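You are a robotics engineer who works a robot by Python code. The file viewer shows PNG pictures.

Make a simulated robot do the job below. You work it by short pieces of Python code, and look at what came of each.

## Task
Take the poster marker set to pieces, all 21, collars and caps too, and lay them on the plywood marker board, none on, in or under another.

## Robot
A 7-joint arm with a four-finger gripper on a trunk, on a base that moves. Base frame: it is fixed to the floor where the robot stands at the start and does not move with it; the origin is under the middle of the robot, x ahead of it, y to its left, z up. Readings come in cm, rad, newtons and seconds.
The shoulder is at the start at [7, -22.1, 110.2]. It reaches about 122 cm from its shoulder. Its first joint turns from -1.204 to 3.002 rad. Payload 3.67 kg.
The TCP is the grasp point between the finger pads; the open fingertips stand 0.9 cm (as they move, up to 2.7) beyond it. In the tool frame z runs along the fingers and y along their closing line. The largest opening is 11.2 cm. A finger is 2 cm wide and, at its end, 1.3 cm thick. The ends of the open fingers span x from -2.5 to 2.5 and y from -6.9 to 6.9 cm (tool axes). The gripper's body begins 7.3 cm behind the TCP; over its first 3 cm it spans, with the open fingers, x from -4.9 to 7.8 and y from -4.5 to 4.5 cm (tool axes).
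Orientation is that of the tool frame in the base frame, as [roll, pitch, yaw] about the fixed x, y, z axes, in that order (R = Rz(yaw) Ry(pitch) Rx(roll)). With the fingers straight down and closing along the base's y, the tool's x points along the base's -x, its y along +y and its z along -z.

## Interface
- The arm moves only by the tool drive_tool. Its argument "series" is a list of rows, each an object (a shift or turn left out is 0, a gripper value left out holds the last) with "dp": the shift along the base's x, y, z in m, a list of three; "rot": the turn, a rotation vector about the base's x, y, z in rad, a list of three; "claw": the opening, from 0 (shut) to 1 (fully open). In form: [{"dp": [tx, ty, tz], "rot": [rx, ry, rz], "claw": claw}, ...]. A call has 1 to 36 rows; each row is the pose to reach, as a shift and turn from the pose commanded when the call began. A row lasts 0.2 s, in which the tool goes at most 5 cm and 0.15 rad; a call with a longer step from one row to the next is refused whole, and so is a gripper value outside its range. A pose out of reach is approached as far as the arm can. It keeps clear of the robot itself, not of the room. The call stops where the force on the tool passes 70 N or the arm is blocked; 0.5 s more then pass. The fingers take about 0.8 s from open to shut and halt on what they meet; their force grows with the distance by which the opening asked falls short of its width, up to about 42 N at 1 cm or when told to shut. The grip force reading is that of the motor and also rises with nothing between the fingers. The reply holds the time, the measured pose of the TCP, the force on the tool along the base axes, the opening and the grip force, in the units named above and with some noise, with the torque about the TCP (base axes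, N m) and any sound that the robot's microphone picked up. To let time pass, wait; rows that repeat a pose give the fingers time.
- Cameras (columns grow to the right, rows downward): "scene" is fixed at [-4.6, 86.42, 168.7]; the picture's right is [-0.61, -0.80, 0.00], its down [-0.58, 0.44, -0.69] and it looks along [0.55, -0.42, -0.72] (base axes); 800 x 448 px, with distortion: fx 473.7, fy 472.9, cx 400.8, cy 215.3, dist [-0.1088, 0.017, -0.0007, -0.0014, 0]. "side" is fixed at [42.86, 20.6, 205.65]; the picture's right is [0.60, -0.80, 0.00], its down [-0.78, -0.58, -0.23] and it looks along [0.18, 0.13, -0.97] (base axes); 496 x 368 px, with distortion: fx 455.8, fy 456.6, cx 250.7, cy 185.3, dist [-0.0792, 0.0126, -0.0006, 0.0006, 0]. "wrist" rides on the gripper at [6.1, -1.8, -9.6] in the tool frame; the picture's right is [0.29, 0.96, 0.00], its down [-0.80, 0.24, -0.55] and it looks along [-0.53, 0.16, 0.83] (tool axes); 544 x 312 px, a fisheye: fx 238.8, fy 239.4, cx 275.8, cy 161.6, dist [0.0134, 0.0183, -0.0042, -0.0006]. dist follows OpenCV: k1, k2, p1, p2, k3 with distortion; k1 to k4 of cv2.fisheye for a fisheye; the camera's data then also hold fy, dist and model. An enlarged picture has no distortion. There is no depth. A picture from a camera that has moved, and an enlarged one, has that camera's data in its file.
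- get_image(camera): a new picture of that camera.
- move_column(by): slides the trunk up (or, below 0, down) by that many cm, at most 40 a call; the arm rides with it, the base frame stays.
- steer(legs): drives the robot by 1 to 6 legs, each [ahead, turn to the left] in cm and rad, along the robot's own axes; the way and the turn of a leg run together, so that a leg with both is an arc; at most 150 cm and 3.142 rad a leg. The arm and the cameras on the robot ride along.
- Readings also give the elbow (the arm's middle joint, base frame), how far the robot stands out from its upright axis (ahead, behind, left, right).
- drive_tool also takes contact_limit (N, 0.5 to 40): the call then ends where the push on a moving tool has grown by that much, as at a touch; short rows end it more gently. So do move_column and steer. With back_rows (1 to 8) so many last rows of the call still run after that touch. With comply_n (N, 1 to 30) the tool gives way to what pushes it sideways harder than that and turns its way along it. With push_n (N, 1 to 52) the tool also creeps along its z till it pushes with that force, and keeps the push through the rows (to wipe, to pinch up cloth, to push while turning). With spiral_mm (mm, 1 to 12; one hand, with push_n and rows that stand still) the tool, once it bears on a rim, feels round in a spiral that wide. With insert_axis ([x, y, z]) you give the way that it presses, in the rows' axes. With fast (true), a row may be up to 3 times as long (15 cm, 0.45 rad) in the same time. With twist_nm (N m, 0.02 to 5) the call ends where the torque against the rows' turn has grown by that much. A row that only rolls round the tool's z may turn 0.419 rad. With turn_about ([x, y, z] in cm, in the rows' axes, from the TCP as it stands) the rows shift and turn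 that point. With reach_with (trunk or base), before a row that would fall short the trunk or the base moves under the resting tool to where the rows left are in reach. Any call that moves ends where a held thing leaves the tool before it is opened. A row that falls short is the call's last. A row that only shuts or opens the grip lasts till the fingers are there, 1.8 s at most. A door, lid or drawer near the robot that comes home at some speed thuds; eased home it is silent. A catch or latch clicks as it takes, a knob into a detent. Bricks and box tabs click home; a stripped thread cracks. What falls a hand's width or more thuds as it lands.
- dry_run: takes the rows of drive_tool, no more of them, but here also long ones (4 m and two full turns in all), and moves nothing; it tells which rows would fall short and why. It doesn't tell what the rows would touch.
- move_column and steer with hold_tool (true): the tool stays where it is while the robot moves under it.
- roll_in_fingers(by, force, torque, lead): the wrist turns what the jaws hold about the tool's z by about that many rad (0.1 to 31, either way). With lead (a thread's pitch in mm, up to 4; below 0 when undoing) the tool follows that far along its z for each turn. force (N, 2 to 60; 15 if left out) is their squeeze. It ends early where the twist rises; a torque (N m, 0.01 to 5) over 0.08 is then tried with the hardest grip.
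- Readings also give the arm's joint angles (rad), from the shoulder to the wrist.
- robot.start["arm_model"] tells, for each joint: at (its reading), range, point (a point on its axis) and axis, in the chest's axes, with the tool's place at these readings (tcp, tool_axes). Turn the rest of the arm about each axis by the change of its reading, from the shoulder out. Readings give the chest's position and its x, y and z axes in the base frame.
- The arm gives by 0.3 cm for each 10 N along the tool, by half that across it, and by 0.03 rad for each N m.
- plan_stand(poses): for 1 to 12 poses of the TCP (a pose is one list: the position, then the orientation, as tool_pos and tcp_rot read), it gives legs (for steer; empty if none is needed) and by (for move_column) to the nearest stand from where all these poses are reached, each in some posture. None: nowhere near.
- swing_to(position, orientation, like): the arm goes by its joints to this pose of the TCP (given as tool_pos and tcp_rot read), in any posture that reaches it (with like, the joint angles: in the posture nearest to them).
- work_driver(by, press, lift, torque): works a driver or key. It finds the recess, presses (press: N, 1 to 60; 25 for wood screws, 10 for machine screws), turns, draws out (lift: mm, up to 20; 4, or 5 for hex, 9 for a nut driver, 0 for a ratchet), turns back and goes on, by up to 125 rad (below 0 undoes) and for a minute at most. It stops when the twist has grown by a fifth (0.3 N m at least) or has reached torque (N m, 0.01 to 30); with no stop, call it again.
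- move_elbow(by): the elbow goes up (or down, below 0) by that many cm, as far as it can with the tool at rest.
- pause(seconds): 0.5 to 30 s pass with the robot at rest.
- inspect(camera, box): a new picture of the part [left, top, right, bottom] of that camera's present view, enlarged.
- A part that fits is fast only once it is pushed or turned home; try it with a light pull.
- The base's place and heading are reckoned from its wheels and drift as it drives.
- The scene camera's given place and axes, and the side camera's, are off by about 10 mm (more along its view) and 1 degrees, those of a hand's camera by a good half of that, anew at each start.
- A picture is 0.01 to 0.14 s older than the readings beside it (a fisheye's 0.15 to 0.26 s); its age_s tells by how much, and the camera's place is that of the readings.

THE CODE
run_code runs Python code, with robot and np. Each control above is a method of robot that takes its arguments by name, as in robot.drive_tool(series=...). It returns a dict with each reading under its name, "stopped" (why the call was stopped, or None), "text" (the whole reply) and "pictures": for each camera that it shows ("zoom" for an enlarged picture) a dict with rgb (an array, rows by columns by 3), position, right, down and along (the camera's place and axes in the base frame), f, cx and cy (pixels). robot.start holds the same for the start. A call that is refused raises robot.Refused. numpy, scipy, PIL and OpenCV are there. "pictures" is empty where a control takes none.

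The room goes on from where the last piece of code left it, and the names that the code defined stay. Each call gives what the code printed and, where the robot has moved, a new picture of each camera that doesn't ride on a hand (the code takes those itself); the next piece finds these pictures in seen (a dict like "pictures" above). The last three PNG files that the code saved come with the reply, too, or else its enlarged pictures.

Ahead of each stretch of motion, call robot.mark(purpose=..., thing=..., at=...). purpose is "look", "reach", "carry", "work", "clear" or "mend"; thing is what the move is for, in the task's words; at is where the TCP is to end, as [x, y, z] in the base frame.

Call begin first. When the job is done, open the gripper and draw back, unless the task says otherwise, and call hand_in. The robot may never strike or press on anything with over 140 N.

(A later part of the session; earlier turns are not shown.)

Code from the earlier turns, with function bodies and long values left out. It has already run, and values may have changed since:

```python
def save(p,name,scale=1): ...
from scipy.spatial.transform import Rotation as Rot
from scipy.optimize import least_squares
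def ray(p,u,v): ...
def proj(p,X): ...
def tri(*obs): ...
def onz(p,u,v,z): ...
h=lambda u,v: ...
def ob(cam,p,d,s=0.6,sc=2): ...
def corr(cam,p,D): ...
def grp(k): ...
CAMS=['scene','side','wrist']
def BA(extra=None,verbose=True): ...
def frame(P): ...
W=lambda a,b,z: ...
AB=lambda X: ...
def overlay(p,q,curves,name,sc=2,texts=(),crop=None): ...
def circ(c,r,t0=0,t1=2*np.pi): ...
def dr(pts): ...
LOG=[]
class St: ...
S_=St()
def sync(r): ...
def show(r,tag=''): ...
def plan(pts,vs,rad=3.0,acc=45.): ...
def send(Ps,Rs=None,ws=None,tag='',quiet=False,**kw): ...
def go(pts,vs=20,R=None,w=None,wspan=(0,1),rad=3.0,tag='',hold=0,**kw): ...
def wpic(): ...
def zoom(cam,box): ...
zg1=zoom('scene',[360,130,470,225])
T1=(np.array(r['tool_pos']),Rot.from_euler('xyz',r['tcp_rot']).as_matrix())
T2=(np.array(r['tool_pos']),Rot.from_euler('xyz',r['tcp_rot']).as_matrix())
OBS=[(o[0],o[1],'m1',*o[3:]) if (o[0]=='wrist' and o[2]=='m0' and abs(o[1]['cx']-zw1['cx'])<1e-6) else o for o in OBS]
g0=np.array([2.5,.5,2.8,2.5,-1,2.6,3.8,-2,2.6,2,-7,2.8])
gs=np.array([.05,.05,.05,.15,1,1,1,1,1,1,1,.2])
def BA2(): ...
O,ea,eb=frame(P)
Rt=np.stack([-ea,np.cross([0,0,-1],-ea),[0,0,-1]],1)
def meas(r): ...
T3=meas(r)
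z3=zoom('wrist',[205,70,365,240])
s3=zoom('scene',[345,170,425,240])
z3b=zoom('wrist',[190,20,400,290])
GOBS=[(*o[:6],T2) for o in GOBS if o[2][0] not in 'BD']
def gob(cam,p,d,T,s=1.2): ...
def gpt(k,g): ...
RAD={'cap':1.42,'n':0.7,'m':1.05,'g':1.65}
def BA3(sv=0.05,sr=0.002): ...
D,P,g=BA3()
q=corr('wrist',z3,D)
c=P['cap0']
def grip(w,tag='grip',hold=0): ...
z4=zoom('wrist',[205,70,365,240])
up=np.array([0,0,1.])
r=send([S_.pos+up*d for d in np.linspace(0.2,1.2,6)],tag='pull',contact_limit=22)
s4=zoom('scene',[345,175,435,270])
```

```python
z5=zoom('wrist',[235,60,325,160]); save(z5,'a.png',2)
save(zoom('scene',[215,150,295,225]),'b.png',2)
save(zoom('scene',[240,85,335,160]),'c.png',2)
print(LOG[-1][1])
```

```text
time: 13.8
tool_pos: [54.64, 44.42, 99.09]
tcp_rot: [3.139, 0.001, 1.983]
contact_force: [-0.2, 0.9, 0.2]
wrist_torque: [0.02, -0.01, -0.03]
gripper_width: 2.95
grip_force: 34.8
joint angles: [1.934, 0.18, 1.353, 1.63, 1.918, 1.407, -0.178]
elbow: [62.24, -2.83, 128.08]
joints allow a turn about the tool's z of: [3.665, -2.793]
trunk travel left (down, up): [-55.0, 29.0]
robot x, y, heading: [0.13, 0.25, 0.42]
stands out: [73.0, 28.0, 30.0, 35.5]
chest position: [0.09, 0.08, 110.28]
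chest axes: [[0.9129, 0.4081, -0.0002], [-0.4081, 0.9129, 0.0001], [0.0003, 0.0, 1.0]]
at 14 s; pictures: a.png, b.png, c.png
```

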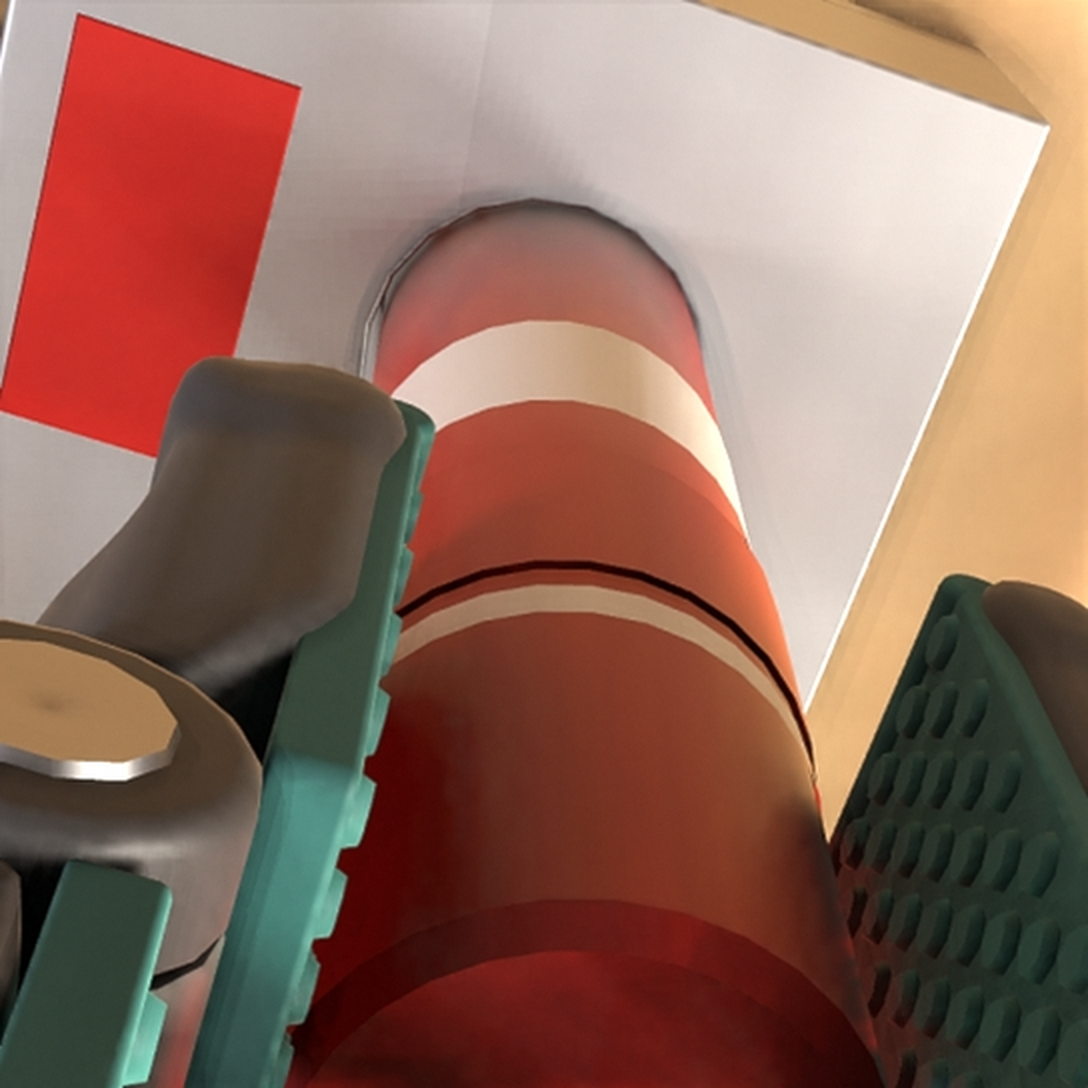

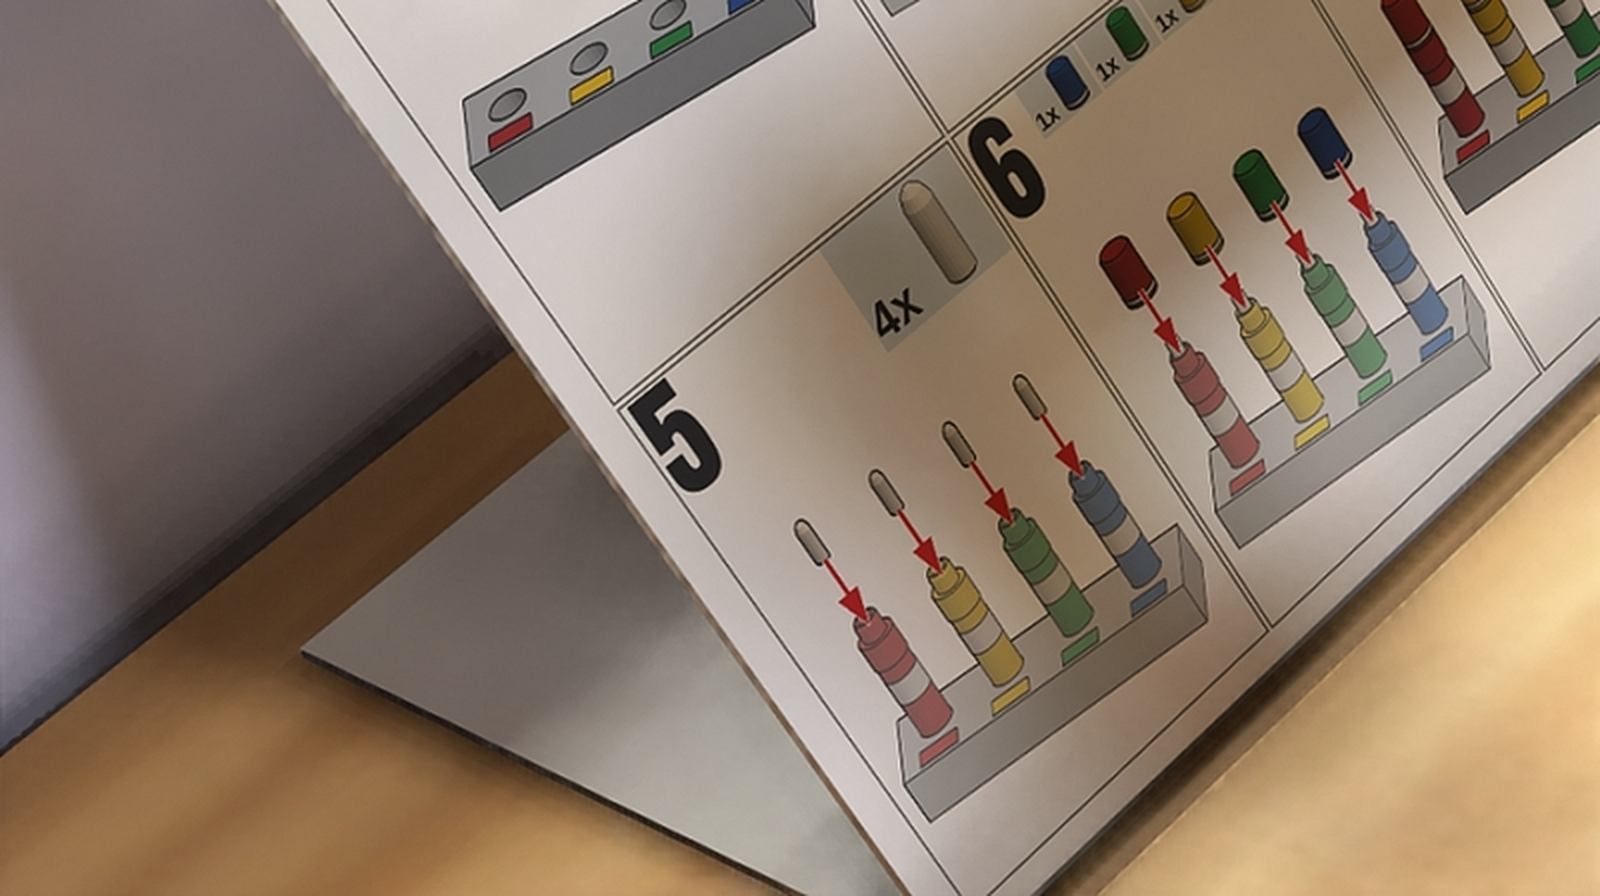

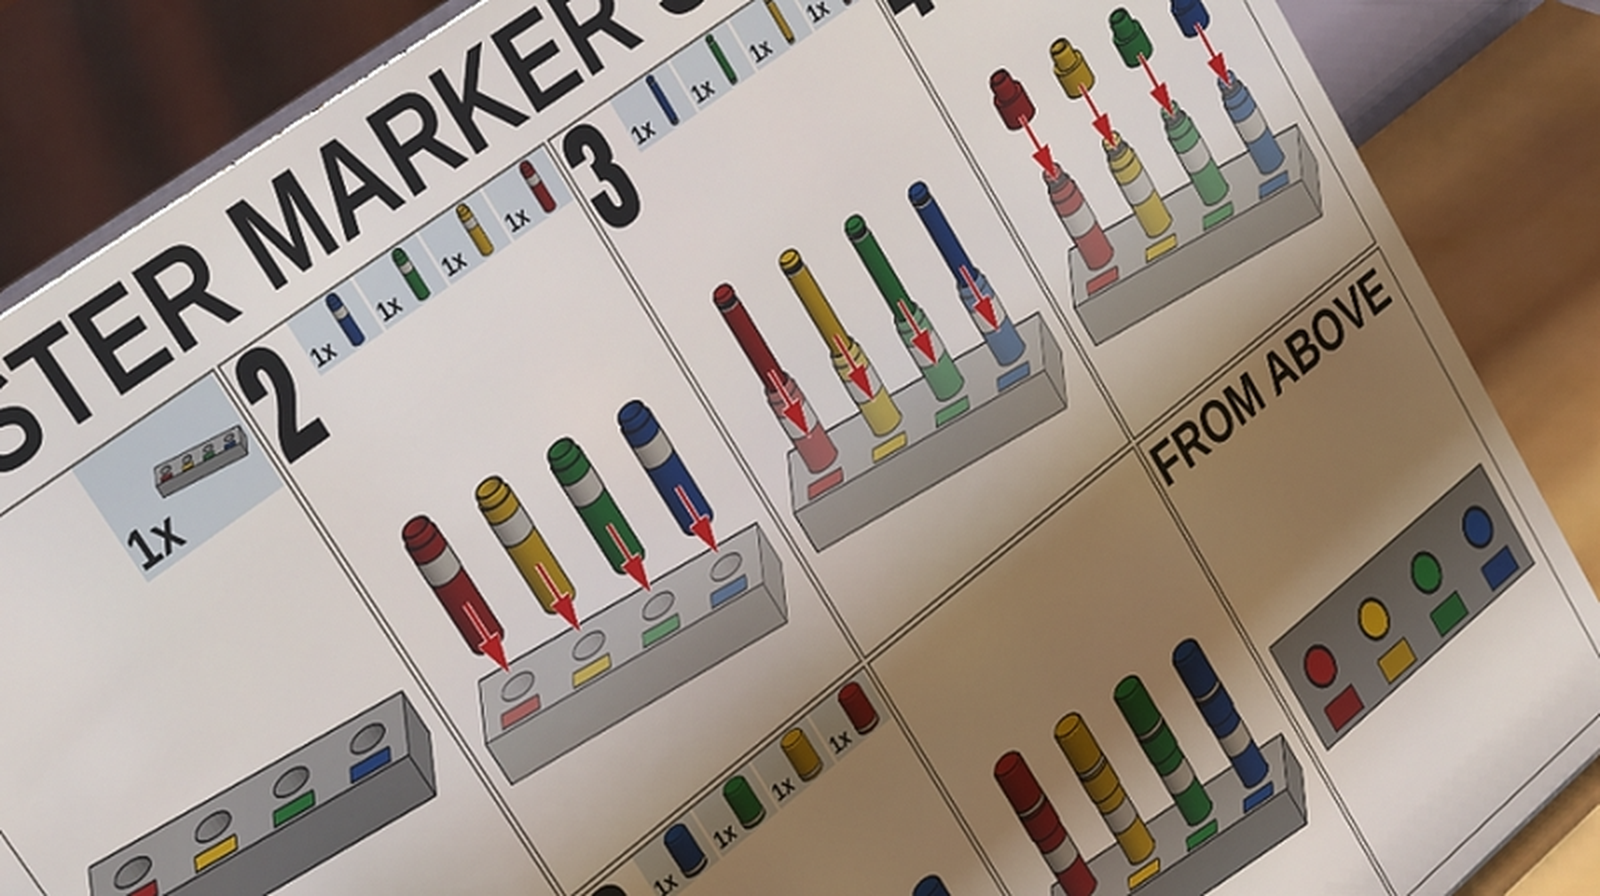

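```python
robot.mark(purpose='mend',thing='red marker',at=list(W(-10.5,0,98.1)))
r=send([S_.pos-up*d for d in np.linspace(0.1,1.5,15)],tag='down',contact_limit=2.5)
s5=zoom('scene',[345,175,435,270]); save(s5,'b.png',2)
```

```text
down t=17.0 abz [-10.37   0.09  98.19] rot_err [ 0.1 -0.1  0.2] F(a,b,z) [-0.8  0.1  0.9] T [-0.03  0.01  0.  ] w 2.95 g 35.0 stop stopped in row 13: the force on the tool changed by as much as was asked; the commanded pose now lies on the row's line, as far along as the tool got ["joints allow a turn about the tool's z of: [3.665, -2.793]", "stopped in row 13: the force on the tool changed by as much as was asked; the commanded pose now lies on the row's line, as far along as the tool got"]
at 17 s; pictures: scene, side, b.png
```

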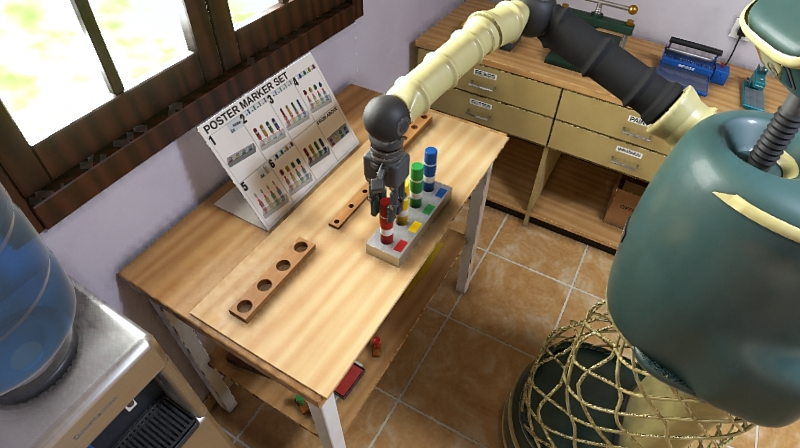

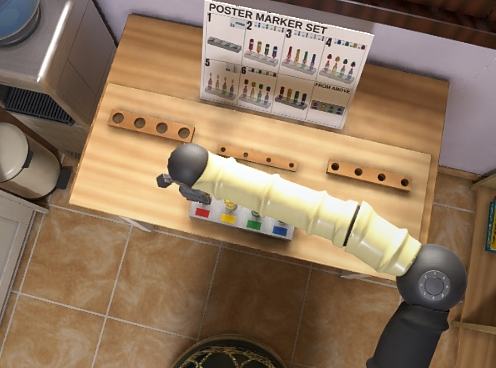

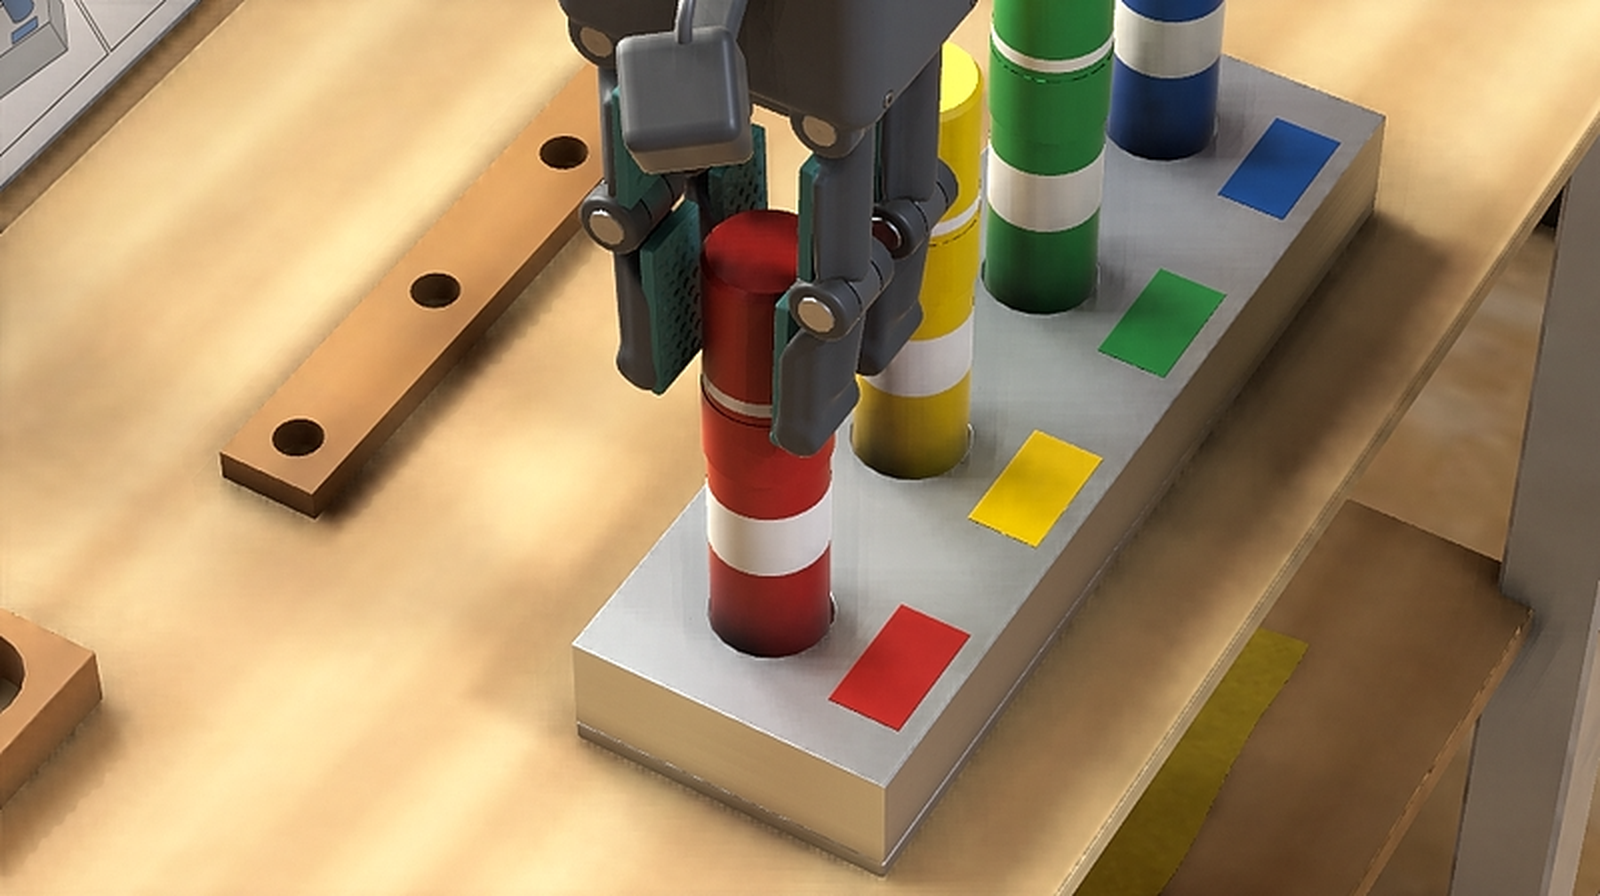

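```python
robot.mark(purpose='work',thing='red marker',at=list(W(-10.5,0,98.1)))
pA=S_.pos.copy()
r=send([pA-up*d for d in [0.2,0.4,0.55,0.55,0.55]],tag='press')
r=send([pA-up*d for d in [0.25,0.0,-0.15,-0.25,-0.25,-0.25]],tag='light pull')
```

```text
press t=18.0 abz [-10.39   0.05  98.17] rot_err [ 0.2 -0.2  0.2] F(a,b,z) [ 0.7 -0.1 11. ] T [-0.01  0.01  0.03] w 2.95 g 35.2 stop None ['mean force: [0.18, -0.05, 11.25]', "joints allow a turn about the tool's z of: [3.665, -2.793]"]
light pull t=19.3 abz [-10.54  -0.07  98.32] rot_err [ 0.  -0.2  0.2] F(a,b,z) [-0.5  0.2 -1.3] T [-0.   -0.01 -0.01] w 2.95 g 35.1 stop None ['mean force: [0.4, -0.12, -0.42]', "joints allow a turn about the tool's z of: [3.665, -2.793]"]
at 19 s; pictures: scene, side
```

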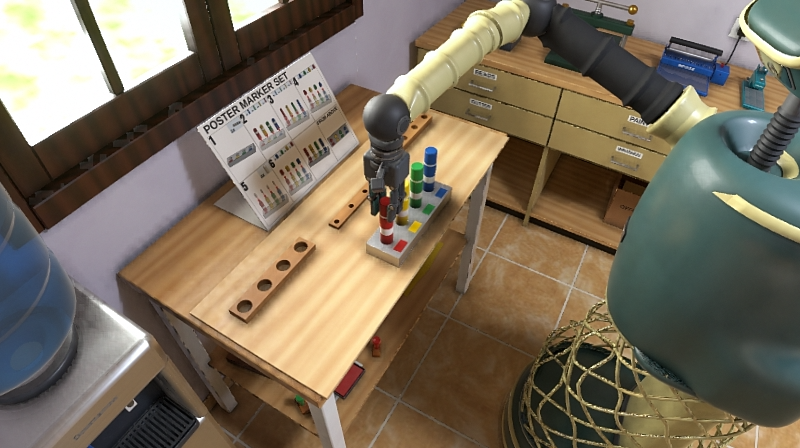

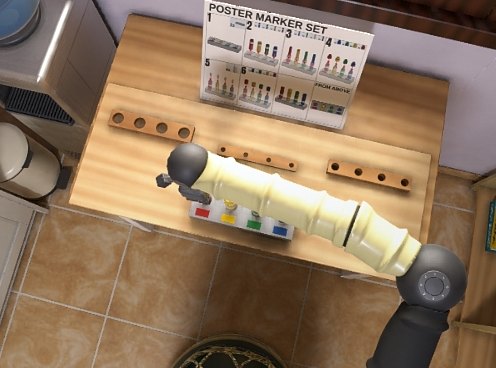

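```python
robot.mark(purpose='work',thing='red cap',at=list(W(-11.2,0,98.4)))
piv=W(-10.5,0,84.7); pB=S_.pos.copy(); RB=S_.R.copy()
def tilted(th,sgn=-1,p=None,R=None,pv=None):
    Q=Rot.from_rotvec(np.cross(up,sgn*ea)*th).as_matrix()
    return pv+Q@(p-pv),Q@R
ths=np.radians(np.arange(0.4,5.01,0.3)); PR=[tilted(t,-1,pB,RB,piv) for t in ths]
r=send([x[0] for x in PR],[x[1] for x in PR],tag='lean',contact_limit=4)
s6=zoom('scene',[345,175,435,270]); save(s6,'b.png',2)
```

```text
lean t=22.2 abz [-11.22   0.07  98.47] rot_err [-2.8 -1.5  0.2] F(a,b,z) [0.8 0.2 0.4] T [ 0.03 -0.13  0.01] w 2.95 g 34.8 stop stopped in row 12: the force on the tool changed by as much as was asked; the commanded pose now lies on the row's line, as far along as the tool got ["joints allow a turn about the tool's z of: [3.665, -2.793]", "stopped in row 12: the force on the tool changed by as much as was asked; the commanded pose now lies on the row's line, as far along as the tool got"]
at 22 s; pictures: scene, side, b.png
```

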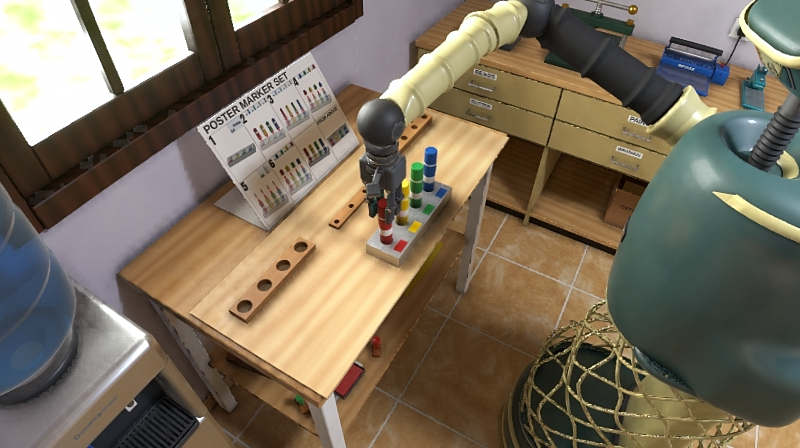

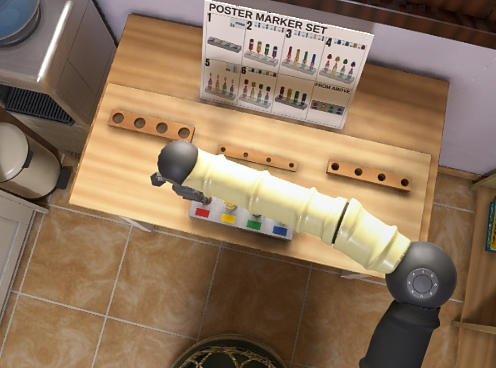

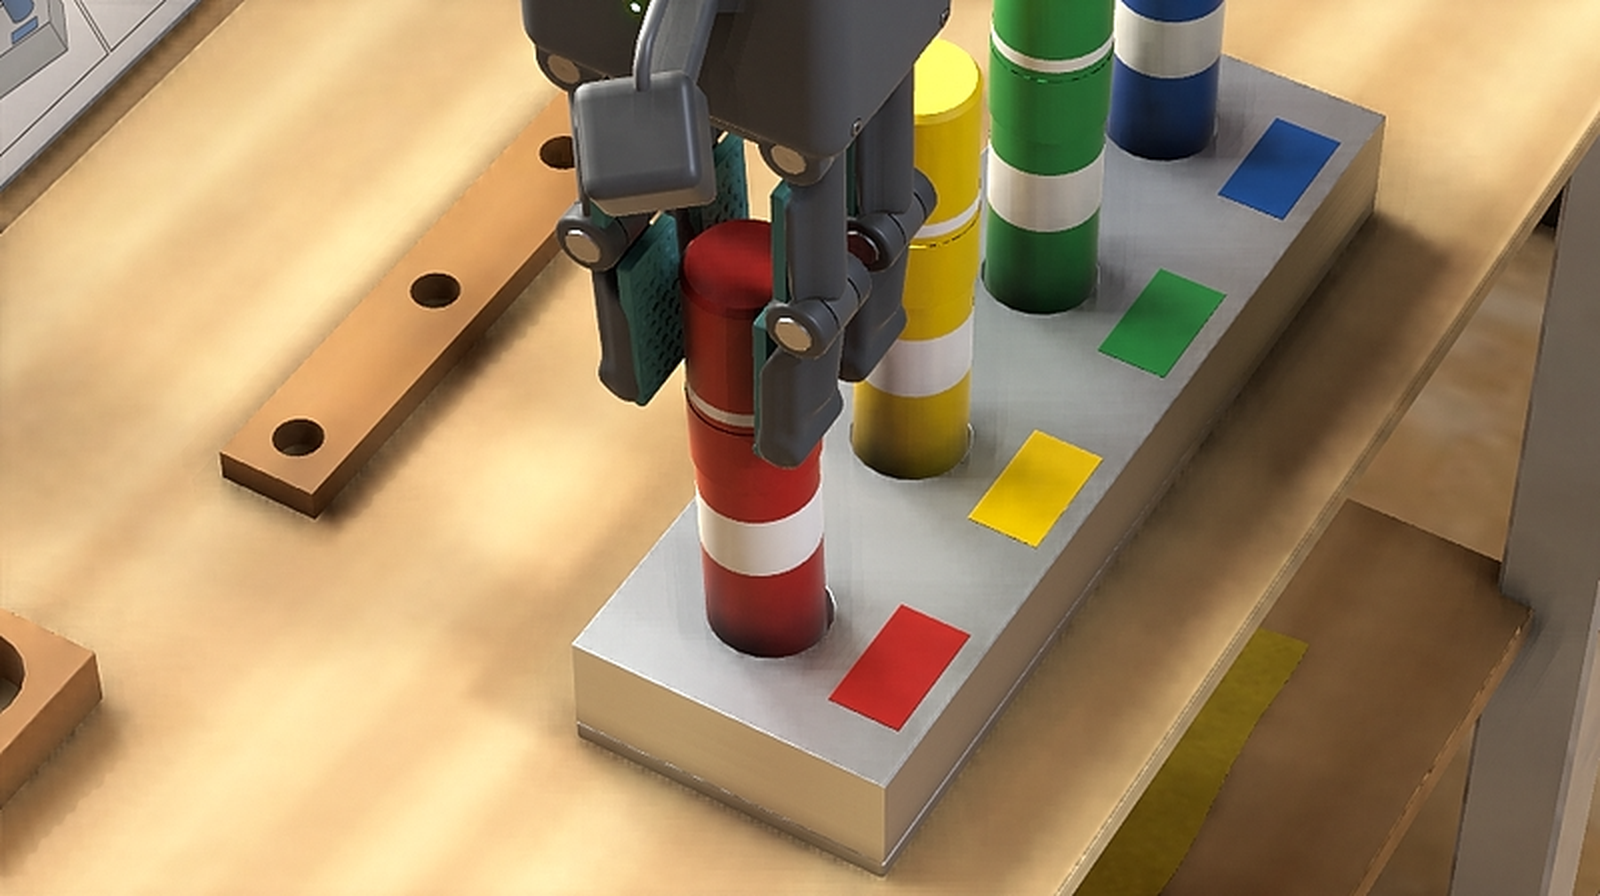

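```python
def show(r,tag=''):
    Rm=Rot.from_euler('xyz',r['tcp_rot']).as_matrix(); F=np.array(r.get('mean force',r['contact_force'])); T=np.array(r['wrist_torque'])
    extra=[l for l in r['text'].split('\n') if not any(l.startswith(k) for k in ['time','tool_pos','tcp_rot','contact_force','wrist_torque','gripper_width','grip_force','joint angles','elbow','trunk','robot x','stands','chest','joints allow','mean force','stopped'])]
    e=np.degrees(Rot.from_matrix(Rm@Rt.T).as_rotvec())
    print(tag,'t=%.1f'%r['time'],'abz',AB(np.array(r['tool_pos'])),'rot(a,b,z)',np.array([e@ea,e@eb,e[2]]).round(1),'F',np.array([F@ea,F@eb,F[2]]).round(1),'T',np.array([T@ea,T@eb,T[2]]).round(2),'w',r['gripper_width'],'g',r['grip_force'],('STOP '+r['stopped'][:70]) if r['stopped'] else '',extra if extra else '')
print(r.keys())
pC=S_.pos.copy(); RC=S_.R.copy()
p1,R1=tilted(np.radians(0.7),-1,pC,RC,piv); p1=p1-0.1*ea
r=send([(pC+p1)/2,p1,p1,p1],[R1]*4,tag='lean more')
```

```text
dict_keys(['stopped', 'text', 'time', 'tool_pos', 'tcp_rot', 'contact_force', 'wrist_torque', 'gripper_width', 'grip_force', 'joint angles', 'elbow', "joints allow a turn about the tool's z of", 'trunk travel left (down, up)', 'robot x, y, heading', 'stands out', 'chest position', 'chest axes', 'stopped in row 12', 'pictures'])
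lean more t=23.1 abz [-11.21  -0.04  98.44] rot(a,b,z) [ 0.2 -4.1  0.2] F [1.4 0.2 0.4] T [-0.01 -0.06 -0.02] w 2.95 g 35.3  ['heard: pop']
at 23 s; pictures: scene, side
```

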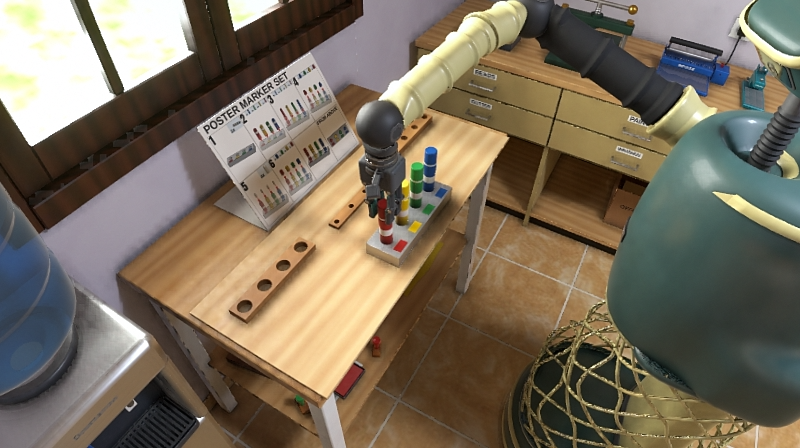

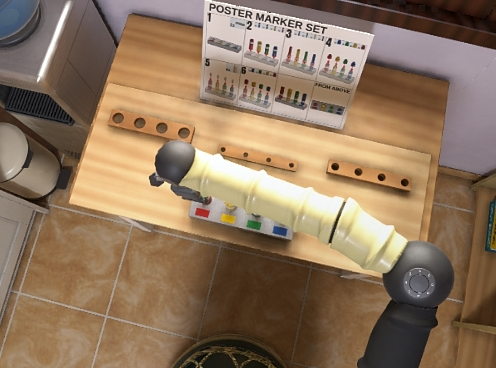

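```python
save(zoom('wrist',[235,60,325,160]),'a.png',2)
save(zoom('scene',[350,195,420,255]),'b.png',2)
print(LOG[-1][1])
```

```text
time: 23.1
tool_pos: [54.27, 45.03, 98.44]
tcp_rot: [3.138, 0.072, 1.983]
contact_force: [0.7, -0.6, 0.2]
mean force: [0.73, -1.18, 0.45]
wrist_torque: [-0.06, -0.01, -0.02]
gripper_width: 2.95
grip_force: 35.3
joint angles: [1.941, 0.127, 1.328, 1.593, 1.925, 1.452, -0.176]
elbow: [61.26, -0.03, 128.36]
joints allow a turn about the tool's z of: [3.665, -2.793]
trunk travel left (down, up): [-55.0, 29.0]
robot x, y, heading: [0.13, 0.25, 0.42]
stands out: [73.0, 28.0, 30.0, 32.9]
chest position: [0.1, 0.05, 110.29]
chest axes: [[0.9129, 0.4081, -0.0002], [-0.4081, 0.9129, 0.0003], [0.0003, -0.0002, 1.0]]
heard: pop
at 23 s; pictures: a.png, b.png
```

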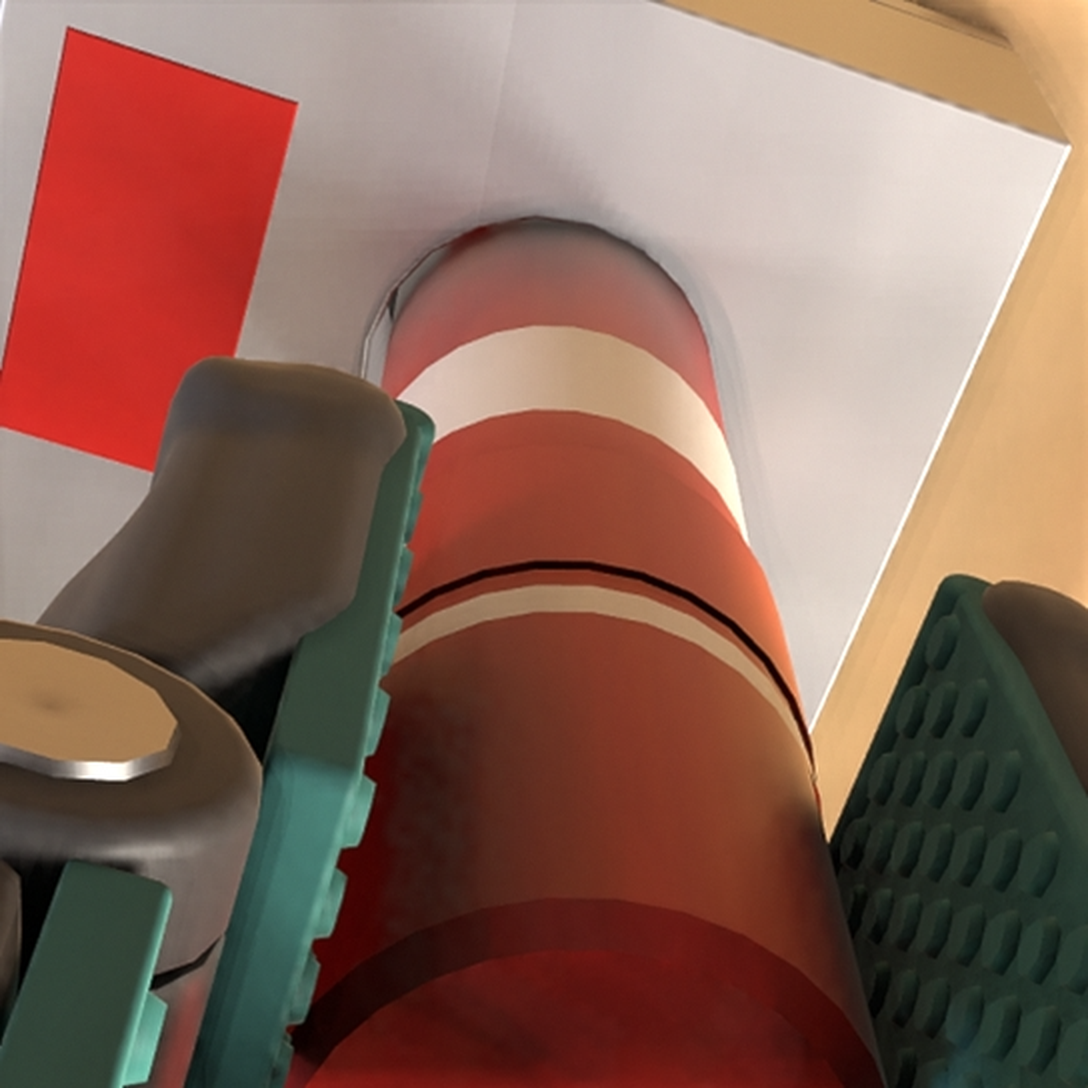

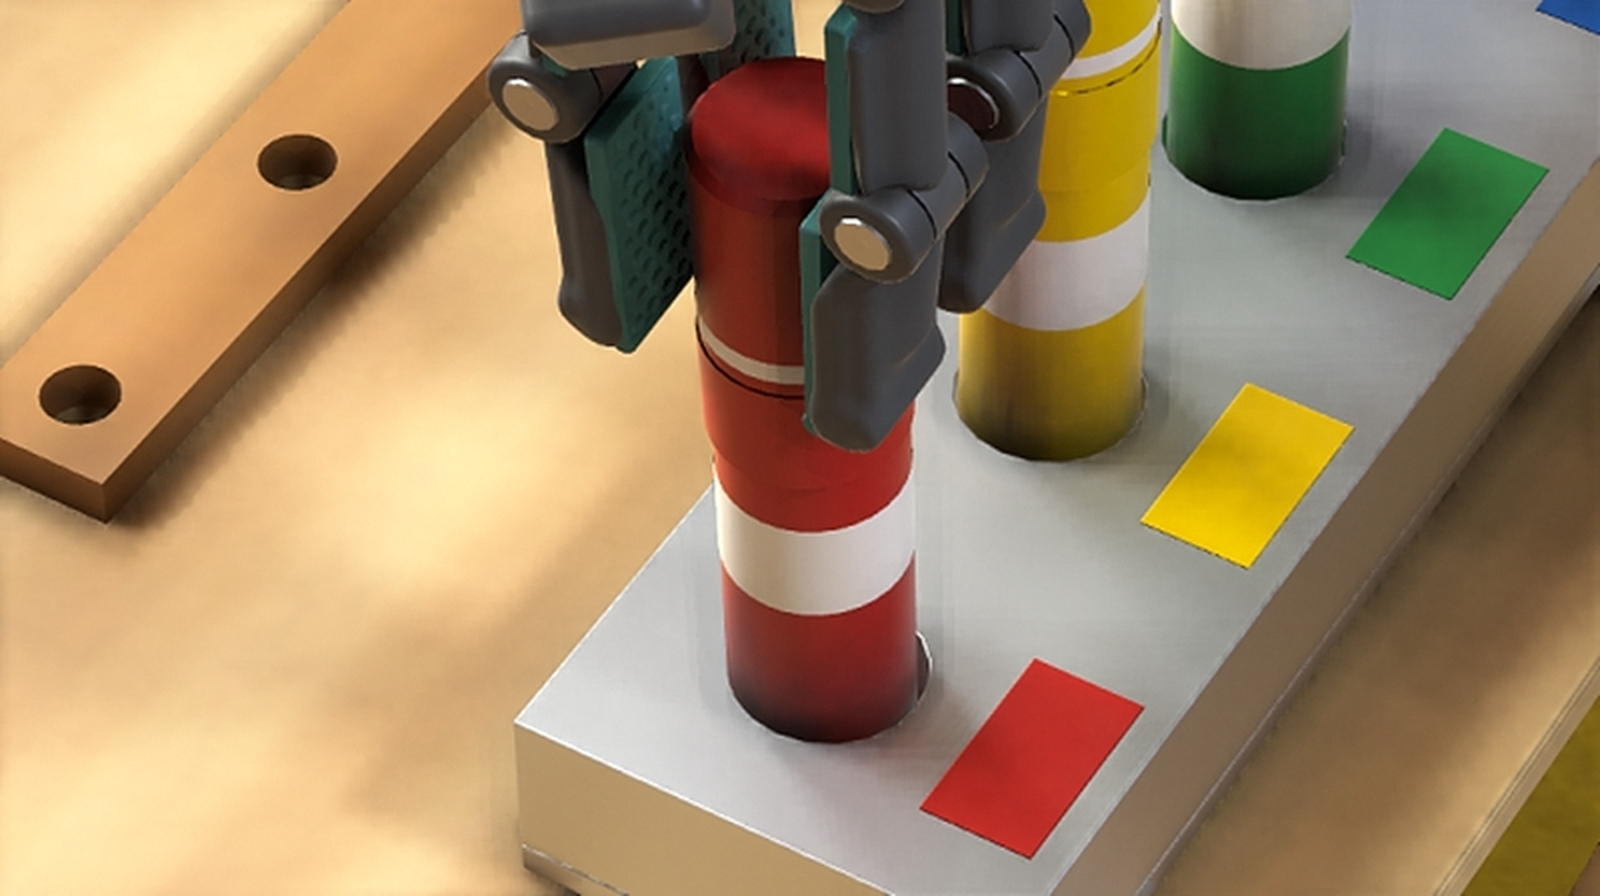

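```python
def axis_pt(d): return S_.pos+S_.R[:,2]*d
def FT(r):
    F=np.array(r.get('mean force',r['contact_force'])); T=np.array(r['wrist_torque'])
    return np.array([F@ea,F@eb,F[2]]),np.array([T@ea,T@eb,T[2]])
def heard(r): return [l for l in r['text'].split('\n') if l.startswith('heard')]
for k in range(6):
    p1,R1=tilted(np.radians(1.0),-1,S_.pos,S_.R,axis_pt(7.0))
    r=send([p1,p1],[R1]*2,tag='bend%d'%k); F,T=FT(r)
    if heard(r) or abs(T[1])>0.5 or np.abs(F).max()>9: break
save(zoom('wrist',[235,60,325,160]),'a.png',2)
save(zoom('scene',[350,195,420,255]),'b.png',2)
```

```text
bend0 t=23.8 abz [-11.39   0.15  98.3 ] rot(a,b,z) [ 0.4 -4.9  0.2] F [ 3.  -0.2  0.3] T [ 0.03 -0.11 -0.01] w 2.95 g 35.2  
bend1 t=24.3 abz [-11.7    0.05  98.42] rot(a,b,z) [ 0.2 -6.   0.2] F [5.4 0.5 0. ] T [ 0.04 -0.19  0.02] w 2.95 g 35.3  
bend2 t=25.0 abz [-11.69   0.06  98.41] rot(a,b,z) [ 0.1 -7.   0.2] F [ 4.3 -0.8  1.1] T [-0.07 -0.18  0.01] w 2.95 g 35.5  
bend3 t=25.8 abz [-11.86   0.05  98.39] rot(a,b,z) [ 0.4 -8.3  0.2] F [ 4.5 -0.3  0.8] T [ 0.08 -0.2   0.02] w 2.95 g 35.0  
bend4 t=26.3 abz [-11.95   0.03  98.47] rot(a,b,z) [ 0.1 -9.2  0.1] F [5.8 0.1 1.3] T [-0.02 -0.21 -0.01] w 2.95 g 35.4  
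bend5 t=26.9 abz [-11.97   0.13  98.43] rot(a,b,z) [  0.3 -10.1   0. ] F [4.  1.3 2.6] T [ 0.01 -0.17 -0.01] w 2.95 g 34.7
at 27 s; pictures: scene, side, a.png, b.png
```

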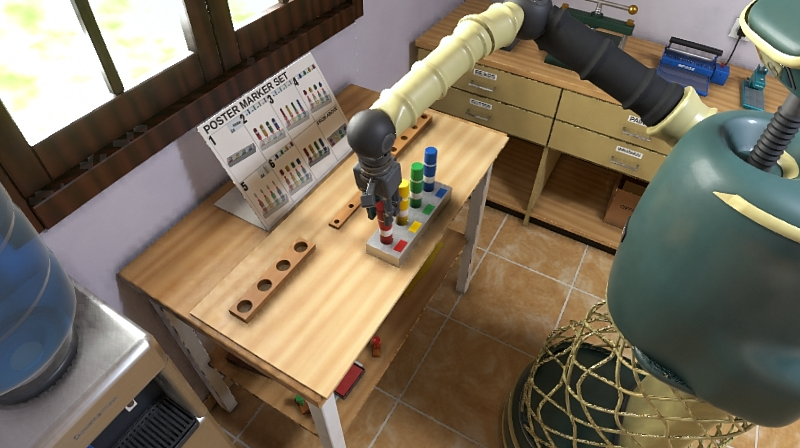

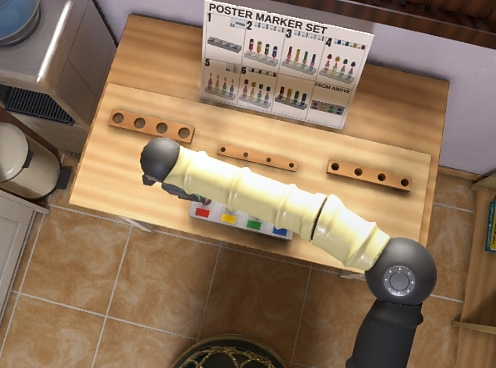

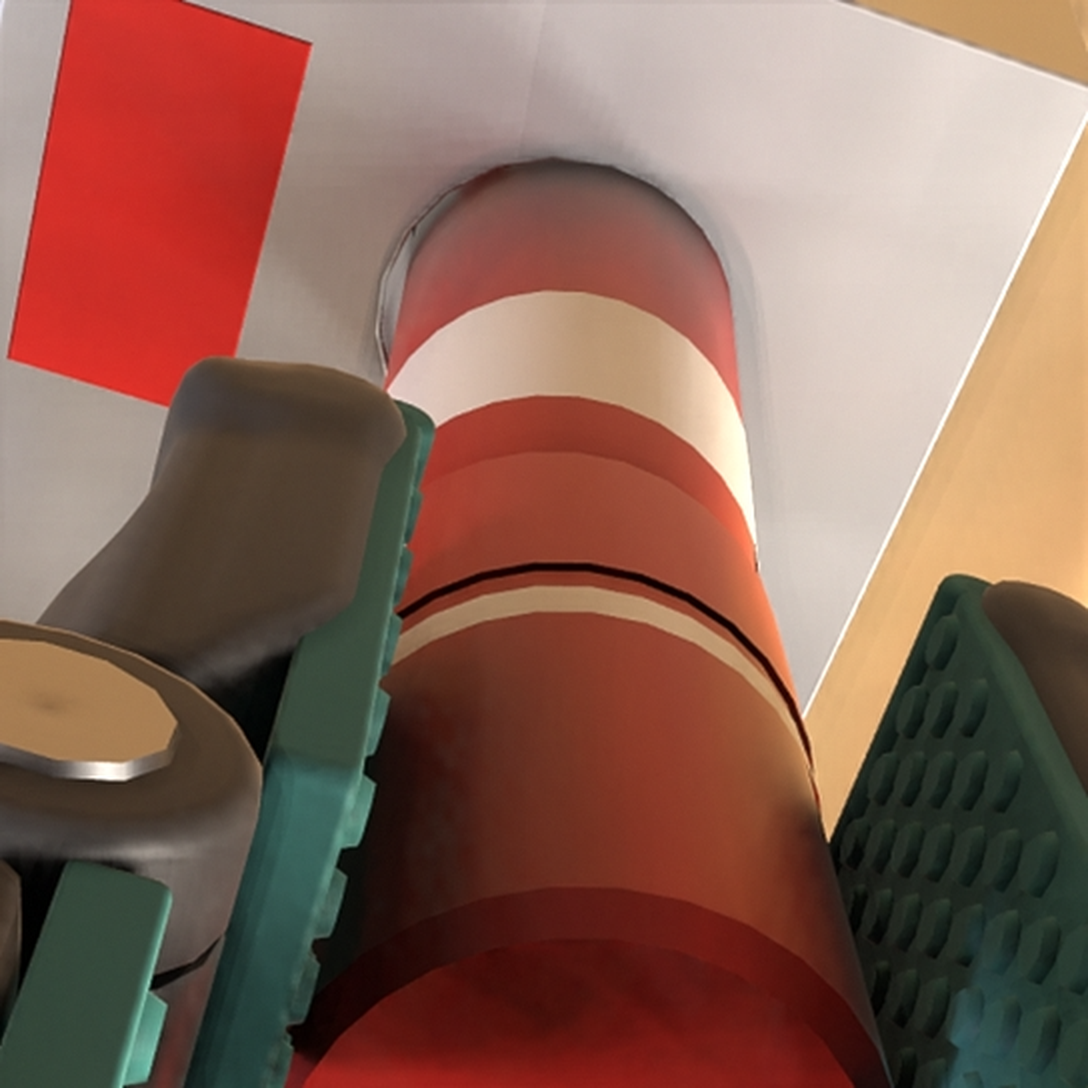

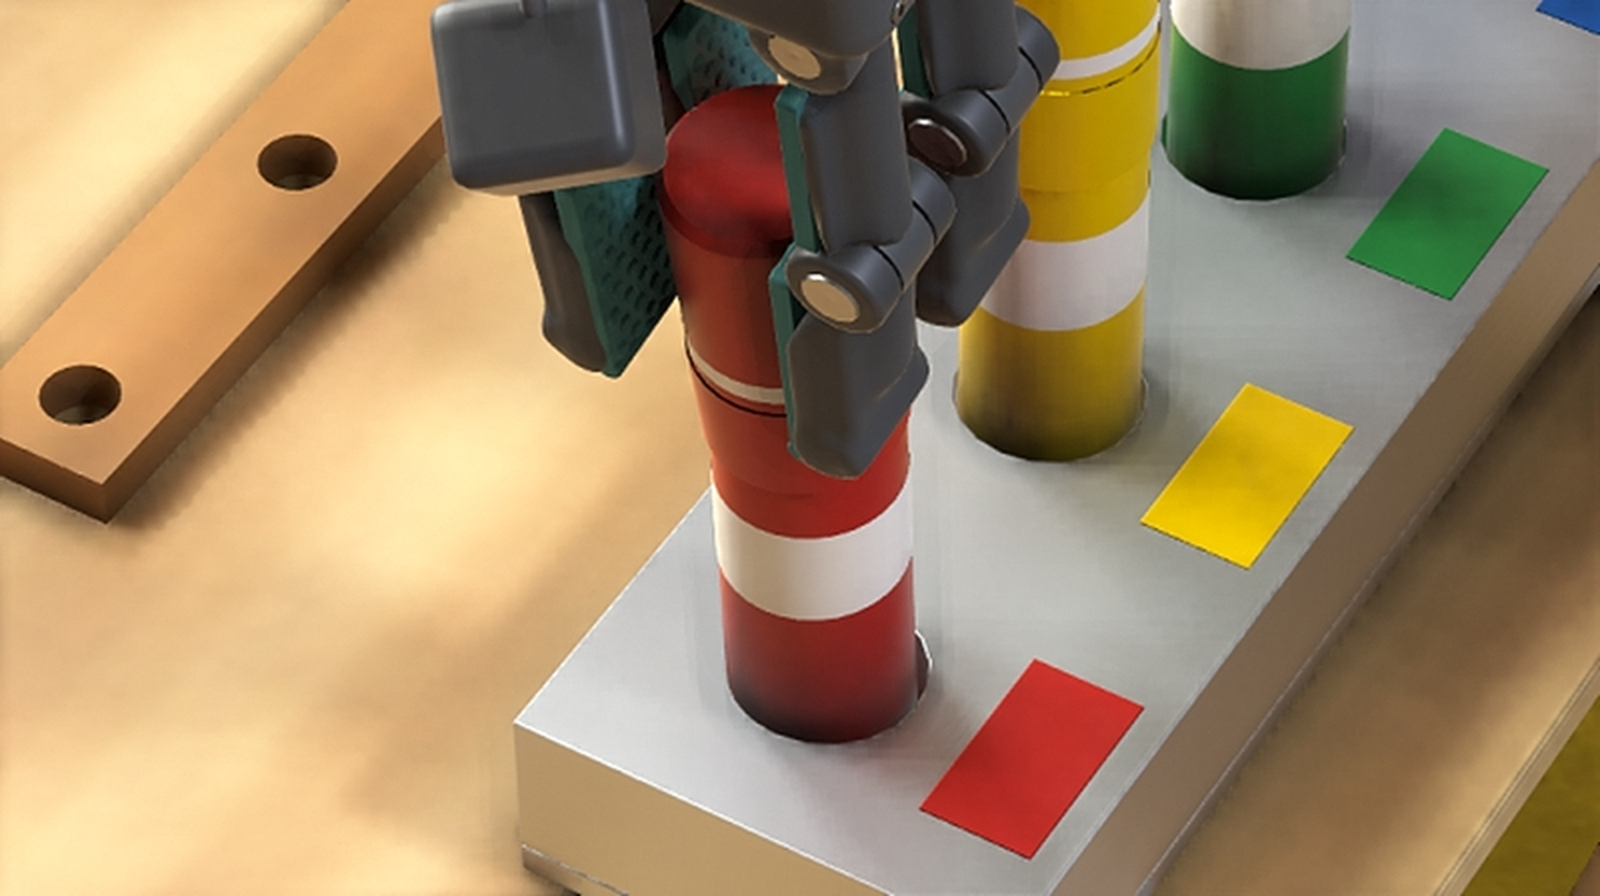

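```python
robot.mark(purpose='mend',thing='red collar',at=list(W(-10.5,0,98.2)))
def interp(p0,R0,p1,R1,n):
    rv=Rot.from_matrix(R1@R0.T).as_rotvec(); f=np.linspace(0,1,n+1)[1:]
    return [p0+(p1-p0)*t for t in f],[Rot.from_rotvec(rv*t).as_matrix()@R0 for t in f]
pU=W(-10.45,0.02,98.35)
a1,b1=interp(S_.pos,S_.R,pC,RC,3); a2,b2=interp(pC,RC,pU,Rt,2)
r=send(a1+a2,b1+b2,tag='upright')
r=send([pU-up*d for d in [0.3,0.6,0.9,1.2,1.2]],[Rt]*5,tag='press')
save(zoom('wrist',[235,60,325,160]),'a.png',2)
```

```text
upright t=28.2 abz [-10.39   0.01  98.57] rot(a,b,z) [-0.1 -0.2  0.1] F [0.5 0.1 0.1] T [-0.    0.02 -0.01] w 2.95 g 34.8  
press t=29.3 abz [-10.45   0.1   98.1 ] rot(a,b,z) [ 0.4  0.3 -0. ] F [ 0.9  1.  22.3] T [ 0.13  0.16 -0.01] w 2.95 g 35.2
at 29 s; pictures: scene, side, a.png
```

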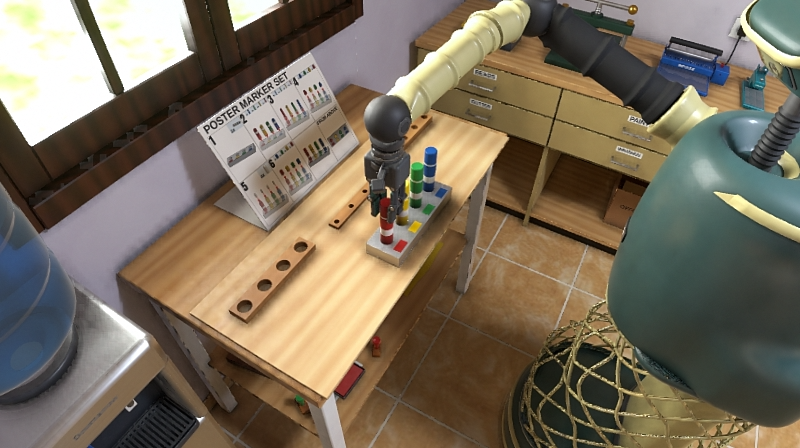

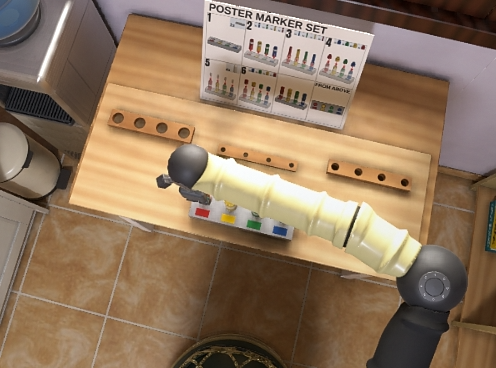

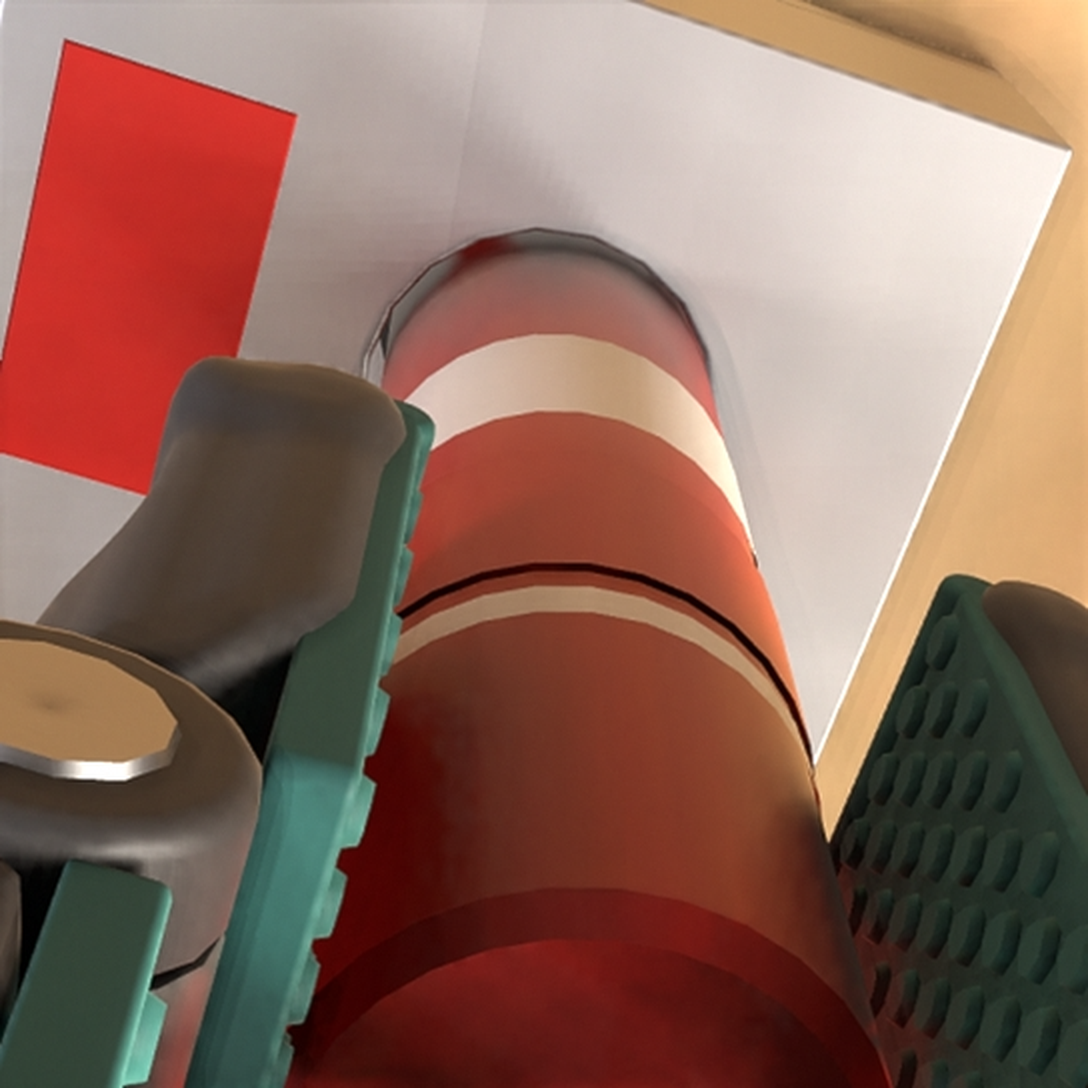

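```python
r=send([pU+up*d for d in [-0.7,-0.2,0.2,0.4,0.4,0.4]],[Rt]*6,tag='light lift')
save(zoom('wrist',[235,60,325,160]),'a.png',2)
save(zoom('scene',[350,195,420,255]),'b.png',2)
```

```text
light lift t=30.6 abz [-10.29  -0.02  98.74] rot(a,b,z) [-0.1 -0.2 -0. ] F [-0.3  0.3 -0.2] T [ 0.01  0.02 -0.02] w 2.95 g 34.8
at 31 s; pictures: scene, side, a.png, b.png
```

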